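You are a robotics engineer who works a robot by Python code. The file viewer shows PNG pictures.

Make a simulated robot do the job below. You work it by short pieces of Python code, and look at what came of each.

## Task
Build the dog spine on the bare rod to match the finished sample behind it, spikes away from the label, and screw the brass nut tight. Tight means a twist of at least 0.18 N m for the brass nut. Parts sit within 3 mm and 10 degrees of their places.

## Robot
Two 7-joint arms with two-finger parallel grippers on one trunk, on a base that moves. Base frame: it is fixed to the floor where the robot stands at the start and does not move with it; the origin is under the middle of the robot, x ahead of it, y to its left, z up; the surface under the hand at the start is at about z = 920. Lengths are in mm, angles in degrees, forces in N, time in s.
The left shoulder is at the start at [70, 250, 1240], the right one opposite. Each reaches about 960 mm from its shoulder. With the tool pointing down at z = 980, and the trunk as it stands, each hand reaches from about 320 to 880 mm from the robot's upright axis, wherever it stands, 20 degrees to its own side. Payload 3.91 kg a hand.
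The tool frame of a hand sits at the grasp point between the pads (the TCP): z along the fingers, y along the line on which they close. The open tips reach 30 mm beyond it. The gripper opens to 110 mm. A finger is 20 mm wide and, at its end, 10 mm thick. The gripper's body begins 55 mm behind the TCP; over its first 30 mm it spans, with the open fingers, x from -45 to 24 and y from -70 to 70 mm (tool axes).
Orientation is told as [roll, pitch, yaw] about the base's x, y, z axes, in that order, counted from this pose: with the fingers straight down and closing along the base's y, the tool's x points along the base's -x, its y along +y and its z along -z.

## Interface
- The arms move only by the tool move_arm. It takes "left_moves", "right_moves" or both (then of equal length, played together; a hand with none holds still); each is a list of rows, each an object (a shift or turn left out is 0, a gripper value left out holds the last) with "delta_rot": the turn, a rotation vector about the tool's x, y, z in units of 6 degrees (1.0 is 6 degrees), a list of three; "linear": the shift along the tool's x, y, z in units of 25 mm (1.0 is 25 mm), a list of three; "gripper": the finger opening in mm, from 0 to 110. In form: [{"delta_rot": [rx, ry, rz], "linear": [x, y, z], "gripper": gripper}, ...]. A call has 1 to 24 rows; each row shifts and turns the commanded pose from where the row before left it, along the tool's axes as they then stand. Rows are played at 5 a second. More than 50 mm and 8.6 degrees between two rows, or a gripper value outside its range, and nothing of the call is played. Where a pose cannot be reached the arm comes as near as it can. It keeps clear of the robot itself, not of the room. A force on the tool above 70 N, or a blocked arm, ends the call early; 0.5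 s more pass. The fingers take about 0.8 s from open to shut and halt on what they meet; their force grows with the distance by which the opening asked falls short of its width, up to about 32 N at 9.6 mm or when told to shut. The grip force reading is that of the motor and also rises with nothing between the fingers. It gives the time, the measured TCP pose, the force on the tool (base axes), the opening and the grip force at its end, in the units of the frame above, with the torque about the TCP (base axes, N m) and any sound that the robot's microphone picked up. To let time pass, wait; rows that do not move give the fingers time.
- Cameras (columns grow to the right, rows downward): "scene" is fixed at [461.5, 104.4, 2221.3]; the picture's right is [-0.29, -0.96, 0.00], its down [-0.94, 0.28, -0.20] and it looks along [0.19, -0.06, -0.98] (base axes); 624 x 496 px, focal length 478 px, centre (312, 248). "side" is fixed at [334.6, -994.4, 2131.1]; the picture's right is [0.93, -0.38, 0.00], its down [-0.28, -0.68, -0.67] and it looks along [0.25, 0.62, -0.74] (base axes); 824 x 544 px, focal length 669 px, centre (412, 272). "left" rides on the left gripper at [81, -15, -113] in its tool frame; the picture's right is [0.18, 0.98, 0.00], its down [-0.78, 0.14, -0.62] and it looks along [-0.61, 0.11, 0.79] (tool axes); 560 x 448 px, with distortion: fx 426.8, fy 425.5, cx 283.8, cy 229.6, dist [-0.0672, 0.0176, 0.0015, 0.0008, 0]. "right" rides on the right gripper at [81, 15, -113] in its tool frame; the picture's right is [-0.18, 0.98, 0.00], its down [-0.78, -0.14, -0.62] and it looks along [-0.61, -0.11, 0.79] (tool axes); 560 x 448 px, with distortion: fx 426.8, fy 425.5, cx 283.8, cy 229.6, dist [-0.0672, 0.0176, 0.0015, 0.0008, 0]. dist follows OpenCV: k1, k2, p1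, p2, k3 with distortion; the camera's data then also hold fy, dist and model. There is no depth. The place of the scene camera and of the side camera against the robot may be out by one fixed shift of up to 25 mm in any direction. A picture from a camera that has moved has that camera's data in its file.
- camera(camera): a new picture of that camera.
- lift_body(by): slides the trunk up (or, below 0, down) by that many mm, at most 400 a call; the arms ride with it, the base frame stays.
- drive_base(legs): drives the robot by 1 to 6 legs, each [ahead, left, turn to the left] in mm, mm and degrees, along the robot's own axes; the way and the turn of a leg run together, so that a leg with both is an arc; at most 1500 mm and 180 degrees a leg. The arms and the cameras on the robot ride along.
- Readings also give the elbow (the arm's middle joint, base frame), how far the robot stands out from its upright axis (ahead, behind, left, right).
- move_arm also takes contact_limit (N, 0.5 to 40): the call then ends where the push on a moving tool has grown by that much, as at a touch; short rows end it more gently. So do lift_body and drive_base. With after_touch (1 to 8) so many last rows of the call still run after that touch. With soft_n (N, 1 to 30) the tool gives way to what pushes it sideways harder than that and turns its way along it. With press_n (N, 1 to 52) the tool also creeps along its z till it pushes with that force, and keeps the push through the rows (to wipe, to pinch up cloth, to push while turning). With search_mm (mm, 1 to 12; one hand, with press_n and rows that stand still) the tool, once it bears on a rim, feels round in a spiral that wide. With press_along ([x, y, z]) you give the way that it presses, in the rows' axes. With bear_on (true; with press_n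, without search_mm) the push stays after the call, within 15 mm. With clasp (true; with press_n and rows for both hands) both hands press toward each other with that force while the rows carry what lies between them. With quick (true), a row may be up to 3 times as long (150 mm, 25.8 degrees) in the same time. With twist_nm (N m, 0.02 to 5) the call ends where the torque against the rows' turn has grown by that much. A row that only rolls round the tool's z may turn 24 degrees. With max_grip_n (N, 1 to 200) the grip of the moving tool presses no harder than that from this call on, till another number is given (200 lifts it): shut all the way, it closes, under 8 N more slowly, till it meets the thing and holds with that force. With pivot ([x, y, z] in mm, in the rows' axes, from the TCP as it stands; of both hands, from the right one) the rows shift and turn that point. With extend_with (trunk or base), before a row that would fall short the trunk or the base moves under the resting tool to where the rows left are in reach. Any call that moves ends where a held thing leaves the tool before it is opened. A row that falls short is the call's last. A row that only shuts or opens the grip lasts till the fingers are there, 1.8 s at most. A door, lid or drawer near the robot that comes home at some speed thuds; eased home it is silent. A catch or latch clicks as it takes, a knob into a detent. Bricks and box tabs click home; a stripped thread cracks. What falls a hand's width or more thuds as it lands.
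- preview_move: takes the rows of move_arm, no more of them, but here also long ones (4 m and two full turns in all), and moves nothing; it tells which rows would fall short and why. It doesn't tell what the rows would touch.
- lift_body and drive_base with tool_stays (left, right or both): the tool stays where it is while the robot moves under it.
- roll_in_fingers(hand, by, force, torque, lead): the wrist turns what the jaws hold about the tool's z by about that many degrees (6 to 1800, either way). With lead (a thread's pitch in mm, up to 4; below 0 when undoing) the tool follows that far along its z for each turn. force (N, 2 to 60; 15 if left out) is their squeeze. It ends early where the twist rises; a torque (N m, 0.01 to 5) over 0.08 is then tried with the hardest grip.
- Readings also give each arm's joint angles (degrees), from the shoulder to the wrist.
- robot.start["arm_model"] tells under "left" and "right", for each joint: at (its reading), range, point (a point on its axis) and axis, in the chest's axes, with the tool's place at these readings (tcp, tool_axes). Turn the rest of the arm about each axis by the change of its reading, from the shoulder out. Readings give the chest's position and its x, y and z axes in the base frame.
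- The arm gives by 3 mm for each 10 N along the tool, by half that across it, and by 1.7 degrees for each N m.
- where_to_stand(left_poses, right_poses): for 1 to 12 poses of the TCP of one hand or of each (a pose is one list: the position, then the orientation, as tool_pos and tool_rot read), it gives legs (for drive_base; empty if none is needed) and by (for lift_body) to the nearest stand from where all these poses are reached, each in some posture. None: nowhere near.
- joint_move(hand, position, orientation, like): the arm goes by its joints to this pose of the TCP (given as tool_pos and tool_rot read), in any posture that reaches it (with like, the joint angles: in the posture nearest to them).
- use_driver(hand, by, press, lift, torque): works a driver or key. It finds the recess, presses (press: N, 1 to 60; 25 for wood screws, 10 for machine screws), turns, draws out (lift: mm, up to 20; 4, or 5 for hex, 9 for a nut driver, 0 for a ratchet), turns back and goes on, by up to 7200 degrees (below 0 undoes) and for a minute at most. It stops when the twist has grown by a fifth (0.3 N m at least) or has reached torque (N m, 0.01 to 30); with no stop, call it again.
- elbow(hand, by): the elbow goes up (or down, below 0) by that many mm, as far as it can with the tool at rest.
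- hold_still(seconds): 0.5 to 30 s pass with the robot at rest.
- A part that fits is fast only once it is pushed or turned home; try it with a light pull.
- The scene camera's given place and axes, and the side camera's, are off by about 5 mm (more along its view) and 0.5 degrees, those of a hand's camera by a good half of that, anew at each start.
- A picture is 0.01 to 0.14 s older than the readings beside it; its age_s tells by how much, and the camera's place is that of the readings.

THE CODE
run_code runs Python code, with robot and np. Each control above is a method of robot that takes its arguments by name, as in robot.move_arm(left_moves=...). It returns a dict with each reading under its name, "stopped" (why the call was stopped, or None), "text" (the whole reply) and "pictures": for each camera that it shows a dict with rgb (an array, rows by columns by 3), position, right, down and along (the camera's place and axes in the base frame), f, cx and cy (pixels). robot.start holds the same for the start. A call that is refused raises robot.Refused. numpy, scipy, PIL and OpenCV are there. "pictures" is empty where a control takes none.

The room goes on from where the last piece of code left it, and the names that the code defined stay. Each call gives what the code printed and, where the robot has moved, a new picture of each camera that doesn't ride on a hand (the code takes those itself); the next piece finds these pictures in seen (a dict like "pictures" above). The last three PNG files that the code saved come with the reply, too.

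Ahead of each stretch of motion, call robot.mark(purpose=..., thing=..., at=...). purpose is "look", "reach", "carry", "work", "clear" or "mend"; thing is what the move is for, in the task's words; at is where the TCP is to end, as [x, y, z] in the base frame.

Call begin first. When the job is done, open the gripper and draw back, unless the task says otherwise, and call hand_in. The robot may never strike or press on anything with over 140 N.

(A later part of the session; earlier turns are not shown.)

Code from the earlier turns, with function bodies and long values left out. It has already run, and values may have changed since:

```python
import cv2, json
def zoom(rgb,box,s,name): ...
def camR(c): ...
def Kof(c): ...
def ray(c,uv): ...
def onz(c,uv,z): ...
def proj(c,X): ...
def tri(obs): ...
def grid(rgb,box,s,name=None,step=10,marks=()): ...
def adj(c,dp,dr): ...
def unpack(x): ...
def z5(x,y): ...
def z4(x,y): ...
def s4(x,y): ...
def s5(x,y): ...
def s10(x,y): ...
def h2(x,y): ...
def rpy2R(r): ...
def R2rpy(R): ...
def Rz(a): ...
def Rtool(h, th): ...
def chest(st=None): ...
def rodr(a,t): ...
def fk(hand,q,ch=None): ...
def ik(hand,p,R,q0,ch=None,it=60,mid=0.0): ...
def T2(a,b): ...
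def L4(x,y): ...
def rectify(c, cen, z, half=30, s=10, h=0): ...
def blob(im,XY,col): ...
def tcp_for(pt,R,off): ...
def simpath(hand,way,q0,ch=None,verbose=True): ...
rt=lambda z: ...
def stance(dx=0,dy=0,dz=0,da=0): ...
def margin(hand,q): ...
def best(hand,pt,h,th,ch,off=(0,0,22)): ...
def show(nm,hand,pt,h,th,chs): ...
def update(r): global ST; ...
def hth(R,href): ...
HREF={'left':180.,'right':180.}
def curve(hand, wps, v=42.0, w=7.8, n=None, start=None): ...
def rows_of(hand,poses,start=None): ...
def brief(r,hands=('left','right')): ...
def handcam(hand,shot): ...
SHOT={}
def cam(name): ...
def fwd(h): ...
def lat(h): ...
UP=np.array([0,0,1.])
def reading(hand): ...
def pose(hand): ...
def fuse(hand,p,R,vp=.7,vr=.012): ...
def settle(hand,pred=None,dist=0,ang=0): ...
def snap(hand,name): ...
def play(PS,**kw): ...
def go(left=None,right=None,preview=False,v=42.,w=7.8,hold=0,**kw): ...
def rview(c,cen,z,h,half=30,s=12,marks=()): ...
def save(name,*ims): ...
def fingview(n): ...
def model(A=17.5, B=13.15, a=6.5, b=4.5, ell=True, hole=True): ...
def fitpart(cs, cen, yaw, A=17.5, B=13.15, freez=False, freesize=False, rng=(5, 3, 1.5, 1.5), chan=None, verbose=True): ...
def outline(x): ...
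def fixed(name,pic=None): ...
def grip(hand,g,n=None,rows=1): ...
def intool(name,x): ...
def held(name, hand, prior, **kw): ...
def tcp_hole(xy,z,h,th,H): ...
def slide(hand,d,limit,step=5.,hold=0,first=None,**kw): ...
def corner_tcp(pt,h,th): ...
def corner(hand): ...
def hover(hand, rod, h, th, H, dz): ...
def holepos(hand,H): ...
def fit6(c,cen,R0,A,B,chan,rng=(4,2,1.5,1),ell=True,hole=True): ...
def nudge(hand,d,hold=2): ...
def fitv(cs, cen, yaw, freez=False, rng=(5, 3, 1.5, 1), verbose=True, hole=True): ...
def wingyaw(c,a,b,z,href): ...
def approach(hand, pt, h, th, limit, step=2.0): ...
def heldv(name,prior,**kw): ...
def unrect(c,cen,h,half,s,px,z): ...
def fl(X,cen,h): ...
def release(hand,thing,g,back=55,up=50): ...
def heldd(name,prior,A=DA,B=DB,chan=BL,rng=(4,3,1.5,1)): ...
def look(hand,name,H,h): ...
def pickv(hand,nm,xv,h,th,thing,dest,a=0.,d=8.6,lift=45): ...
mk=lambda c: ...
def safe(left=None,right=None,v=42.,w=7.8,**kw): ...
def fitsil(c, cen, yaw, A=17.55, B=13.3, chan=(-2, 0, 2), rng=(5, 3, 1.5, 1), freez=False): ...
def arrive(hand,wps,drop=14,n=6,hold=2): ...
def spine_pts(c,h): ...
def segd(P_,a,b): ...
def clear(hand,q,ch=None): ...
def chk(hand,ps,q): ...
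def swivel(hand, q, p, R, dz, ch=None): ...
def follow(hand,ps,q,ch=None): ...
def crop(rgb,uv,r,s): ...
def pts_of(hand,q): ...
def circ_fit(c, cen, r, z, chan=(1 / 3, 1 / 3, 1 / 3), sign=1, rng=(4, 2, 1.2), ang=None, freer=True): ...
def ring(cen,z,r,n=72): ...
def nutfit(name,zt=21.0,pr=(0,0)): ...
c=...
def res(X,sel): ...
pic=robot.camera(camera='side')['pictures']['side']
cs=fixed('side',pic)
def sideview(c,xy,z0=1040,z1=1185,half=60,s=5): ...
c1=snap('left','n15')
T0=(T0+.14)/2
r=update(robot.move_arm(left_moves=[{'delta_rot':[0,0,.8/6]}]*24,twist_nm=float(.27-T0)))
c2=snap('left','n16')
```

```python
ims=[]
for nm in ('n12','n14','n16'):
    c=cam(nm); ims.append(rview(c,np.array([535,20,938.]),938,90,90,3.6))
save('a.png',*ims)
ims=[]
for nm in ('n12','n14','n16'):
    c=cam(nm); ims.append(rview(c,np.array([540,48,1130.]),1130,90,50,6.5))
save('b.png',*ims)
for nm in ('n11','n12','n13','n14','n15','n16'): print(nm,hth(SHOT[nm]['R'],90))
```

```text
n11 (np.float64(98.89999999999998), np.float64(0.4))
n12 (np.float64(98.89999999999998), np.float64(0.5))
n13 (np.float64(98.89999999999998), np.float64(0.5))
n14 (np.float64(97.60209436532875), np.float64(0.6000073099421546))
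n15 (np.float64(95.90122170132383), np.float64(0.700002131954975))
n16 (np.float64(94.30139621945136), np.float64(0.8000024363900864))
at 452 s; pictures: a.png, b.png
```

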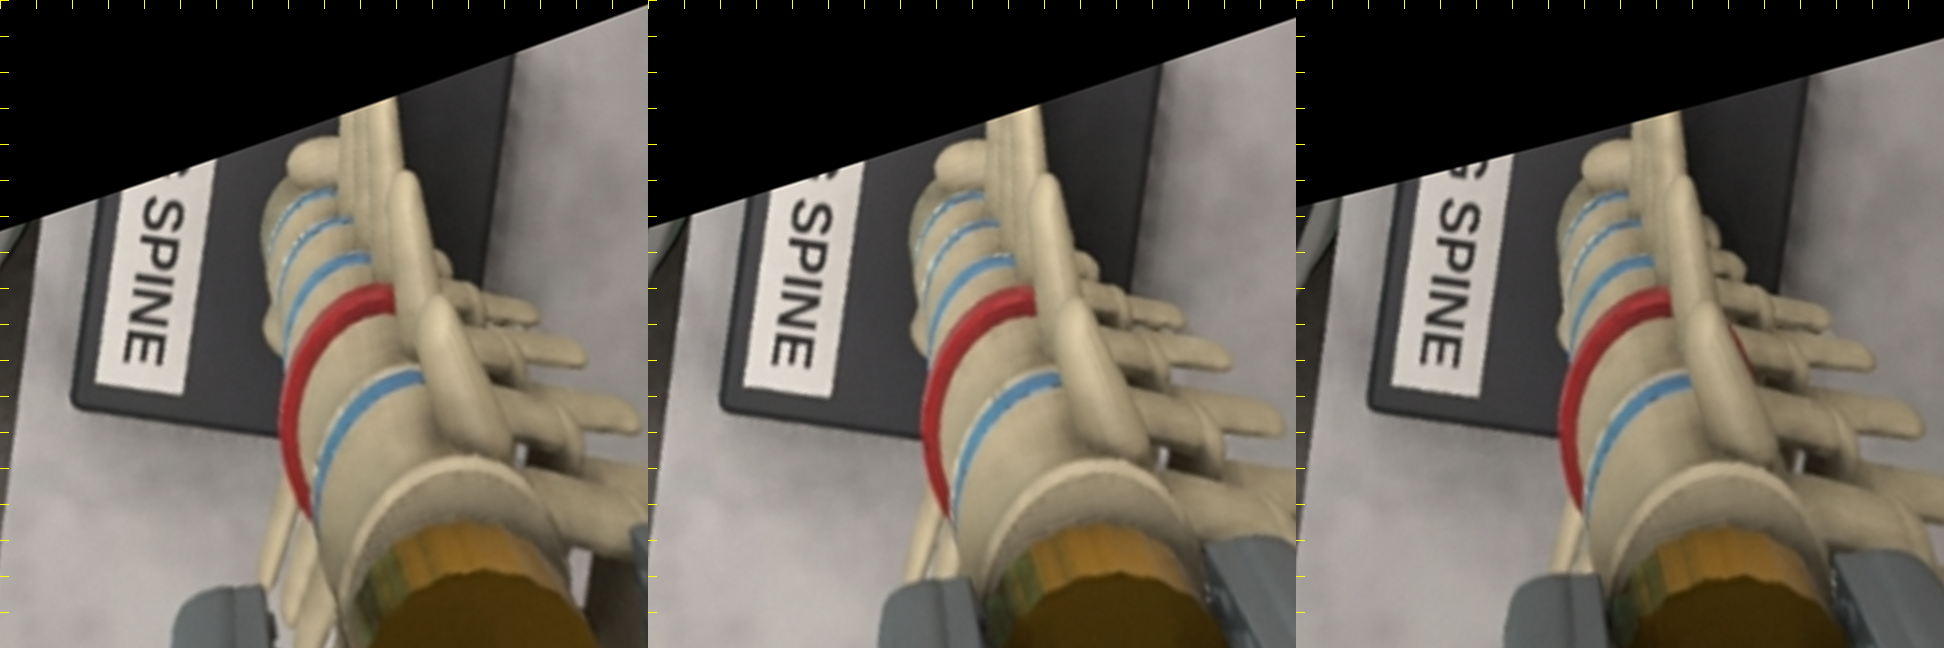

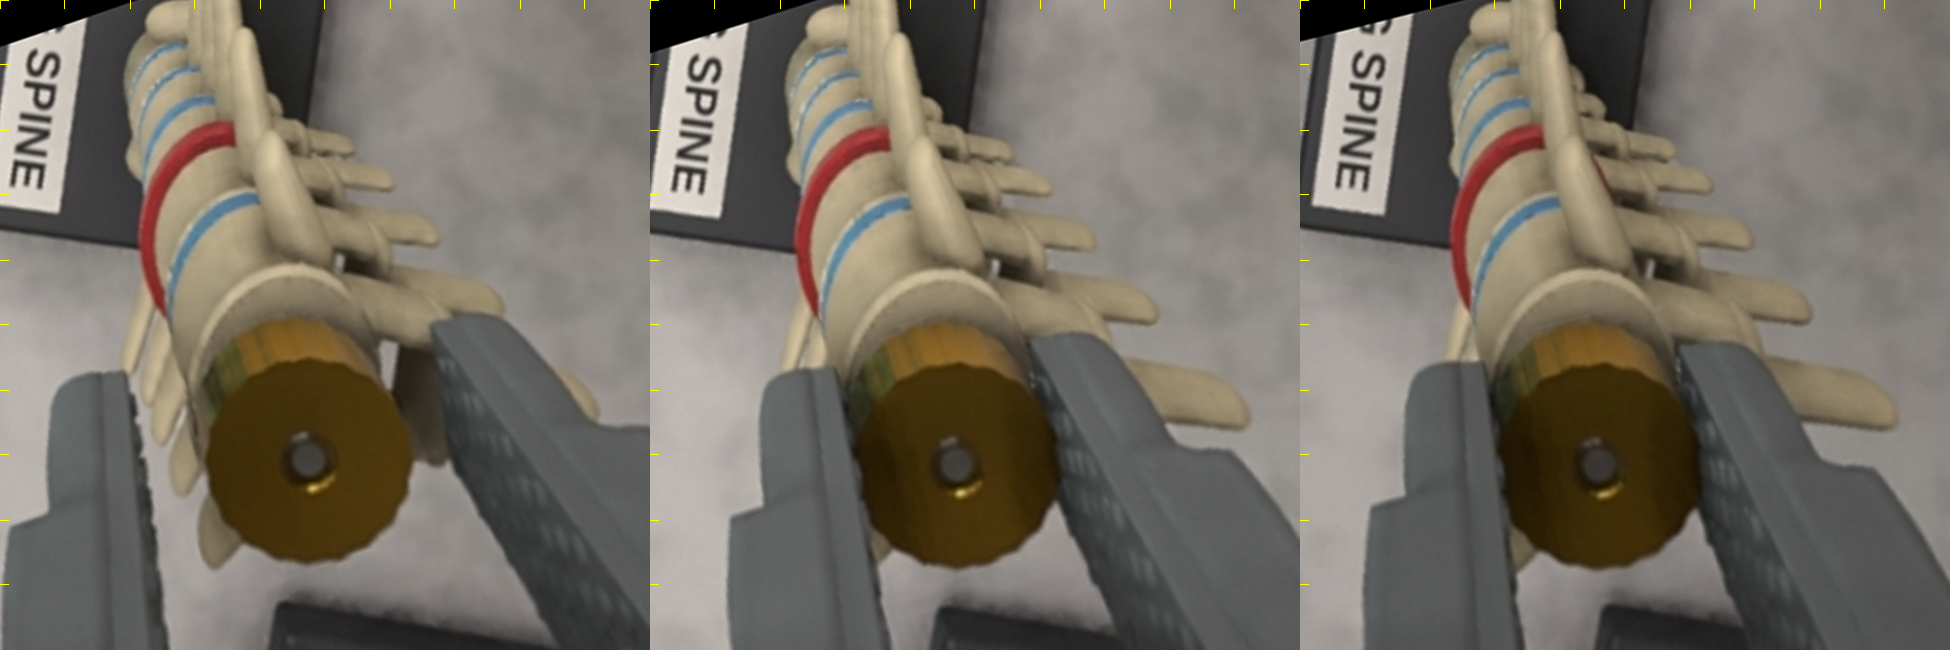

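```python
p,R=pose('left'); h=hth(R,94)[0]; HREF['left']=h
wps=[(p+55*UP,h,0,None),((535,120,1262),h-10,0,None),((540,250,1265),h-30,0,None)]
print(robot.preview_move(left_moves=rows_of('left',curve('left',wps,v=34)))['text'])
robot.mark(purpose='clear',thing='brass nut',at=[540.,250.,1265.])
grip('left',50)
r=safe(left=wps,v=34,hold=1)
pics={k:robot.camera(camera=k)['pictures'][k] for k in ('side','scene')}
cs=fixed('side',pics['side'])
save('a.png',sideview(cs,[530.8,45.5],880,1200,90,3.4),sideview(cs,[620.,-203.],880,1200,90,3.4))
c=snap('left','end'); save('b.png',c['rgb'])
```

```text
every row is in reach
left [ 531.01   43.71 1181.23] h,th [94.3  0.8] roll -0.10 F [-0.2, -0.1, 0.3] T [0.0, -0.03, 0.02] gap 50.1 0.0 q [ 112.   24. -108.  117.  104.  -74.    2.] elb [ 493.  398. 1474.]
   left joints allow a turn about the tool's z of: [170.0, -200.0]
   left reading-plan [-2.3  1.2 -1.3] [-0.09  0.04  0.1 ]
left [ 538.74  250.66 1264.29] h,th [64.37 -0.07] roll 0.00 F [0.6, 0.2, 0.3] T [0.0, -0.02, 0.01] gap 50.1 0.1 q [ 117.   57. -103.  123.  108.  -91.  -52.] elb [ 356.  579. 1445.]
   left joints allow a turn about the tool's z of: [120.0, -230.0]
at 455 s; pictures: scene, side, a.png, b.png
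```

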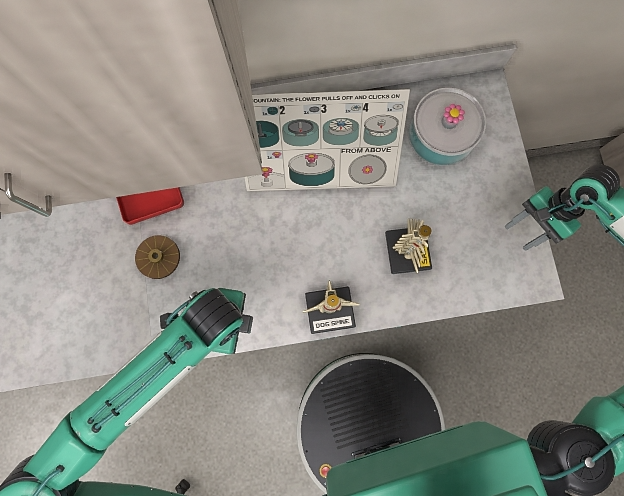

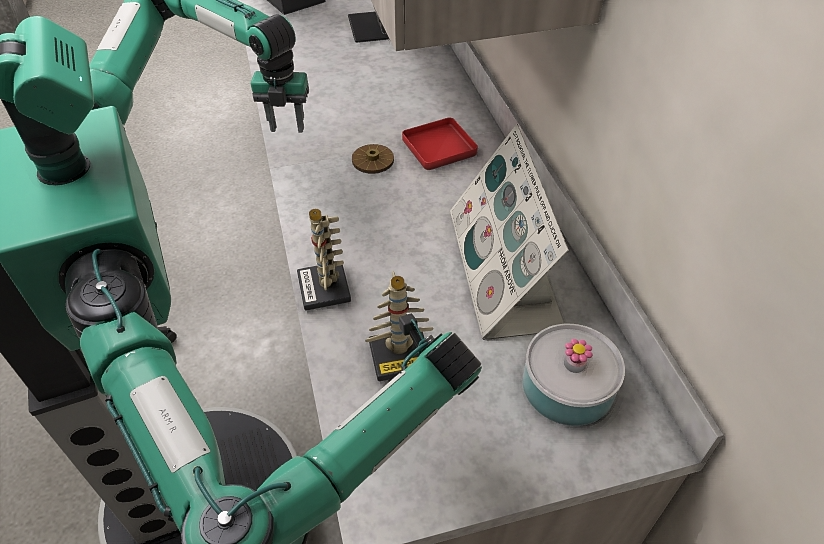

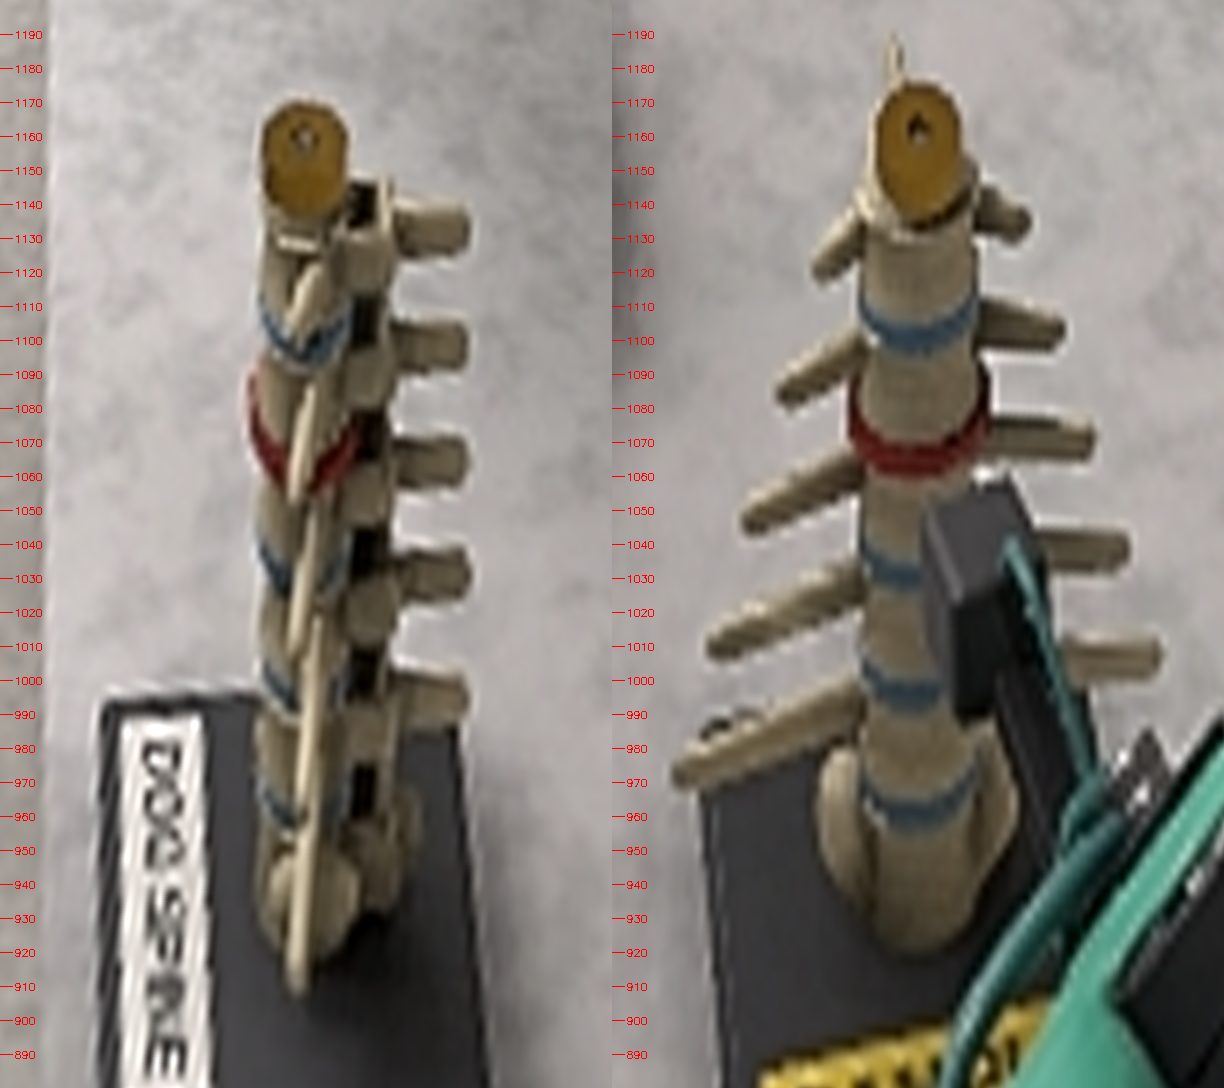

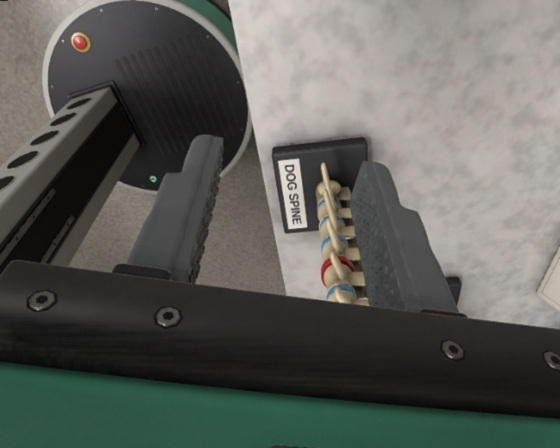

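```python
s0=robot.start['pictures']
save('a.png',crop(s0['scene']['rgb'],(320,230),220,2),crop(pics['scene']['rgb'],(320,230),220,2))
save('b.png',crop(s0['side']['rgb'],(450,270),190,2.3),crop(pics['side']['rgb'],(450,270),190,2.3))
```

```text
at 455 s; pictures: a.png, b.png
```

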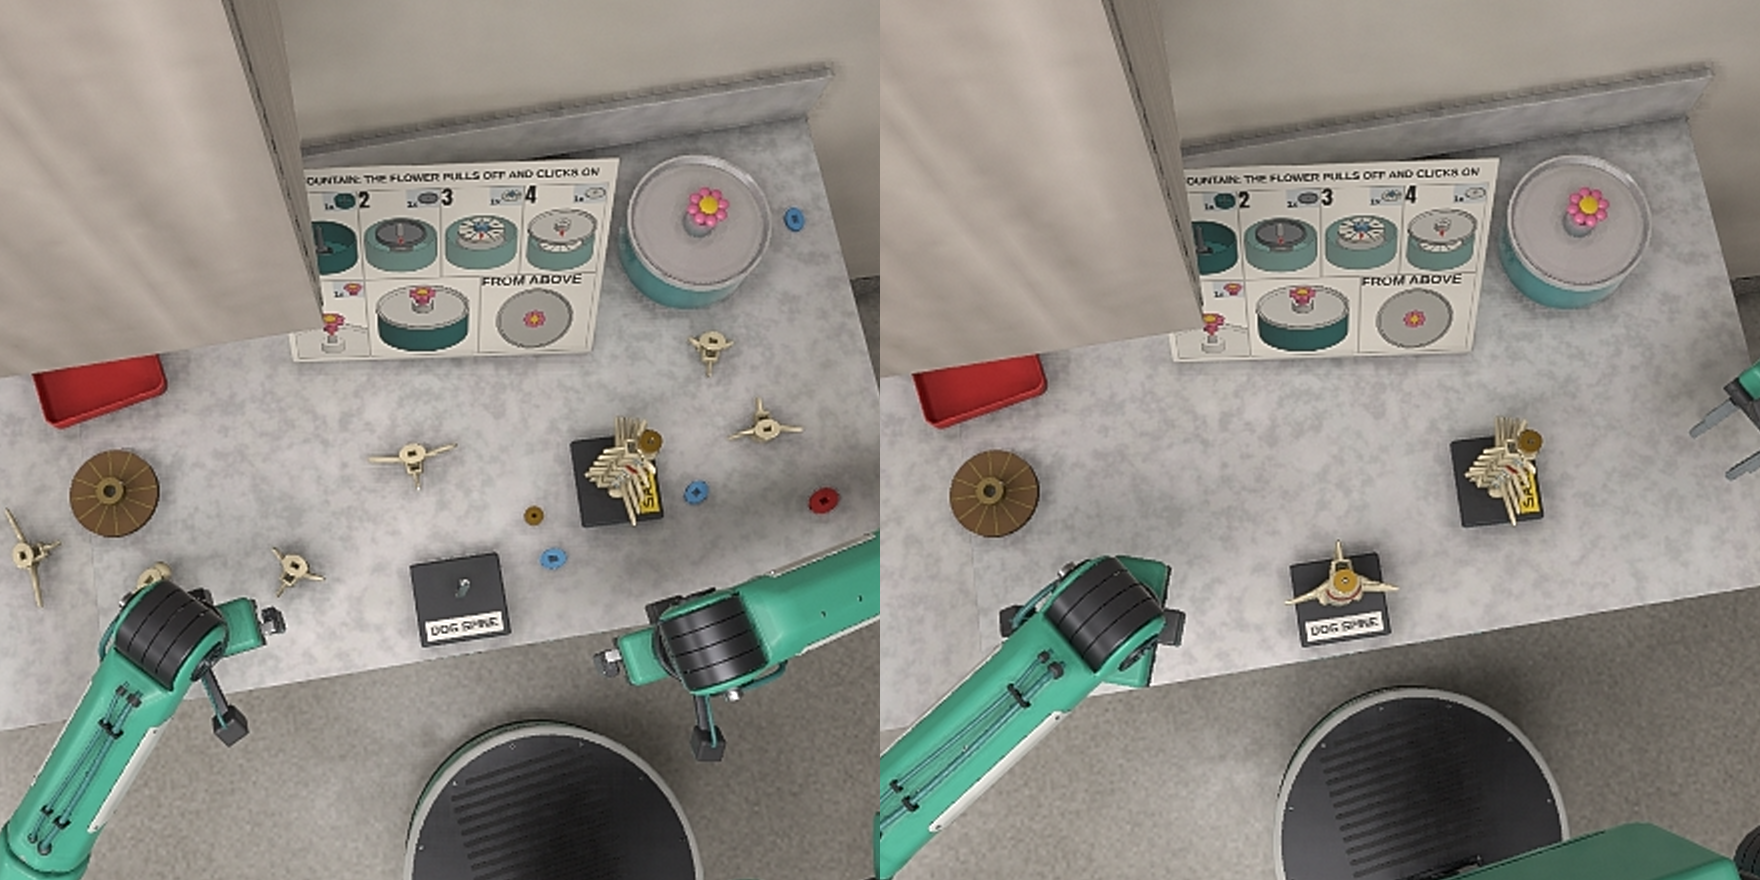

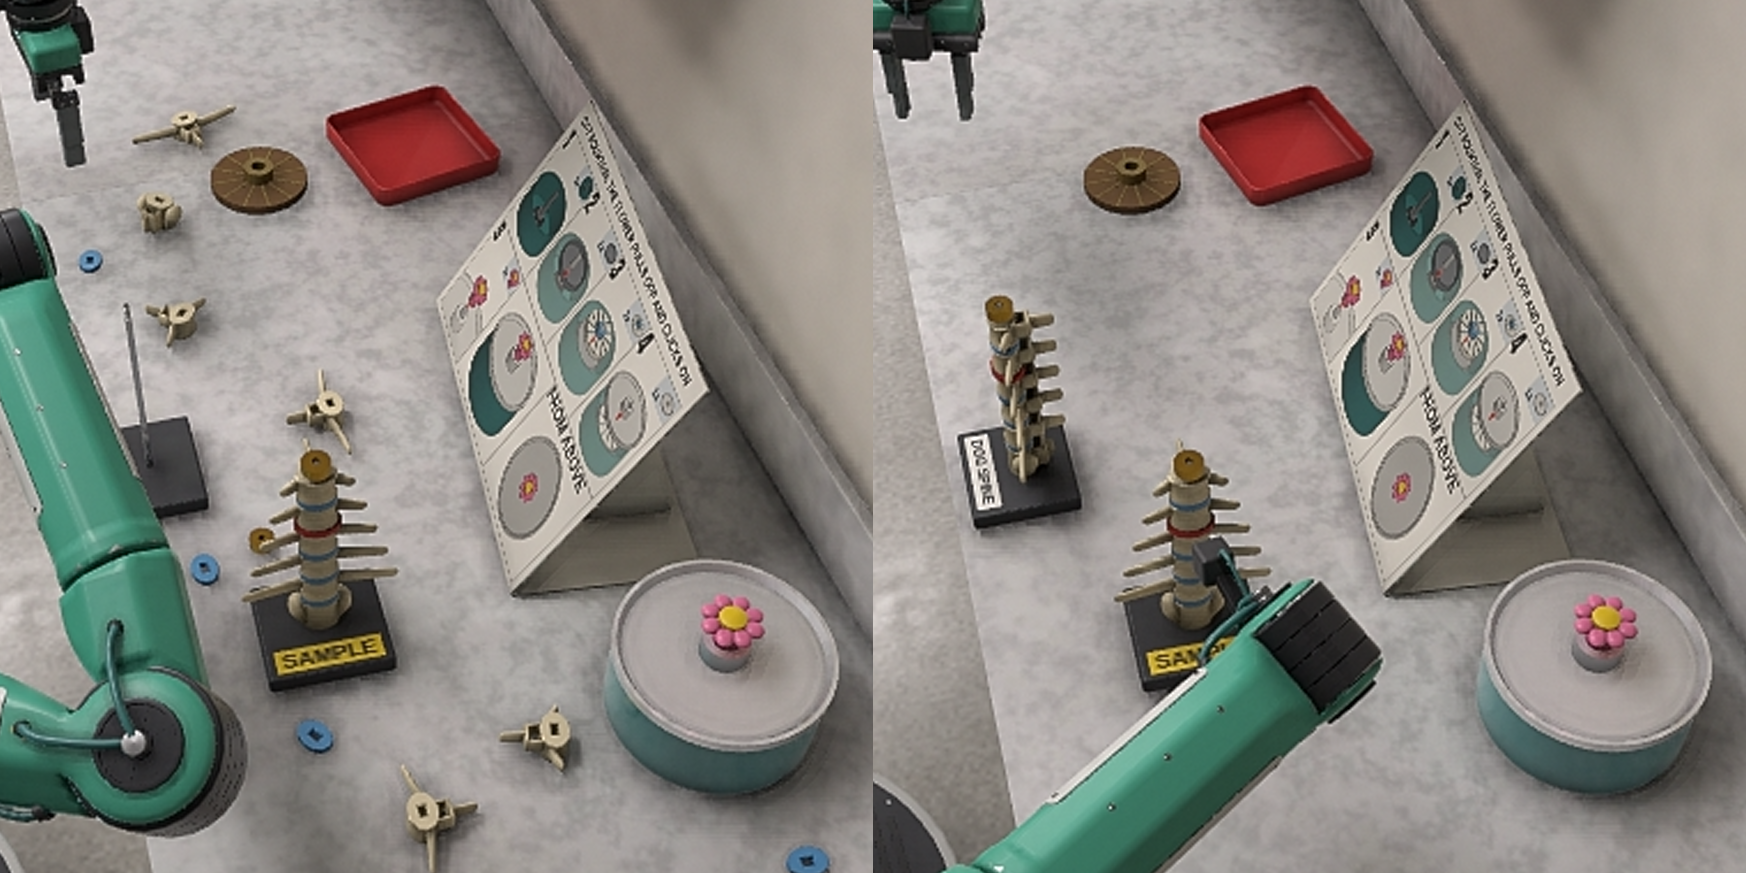

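Request:
hand_in()

```text
Handed in.
```

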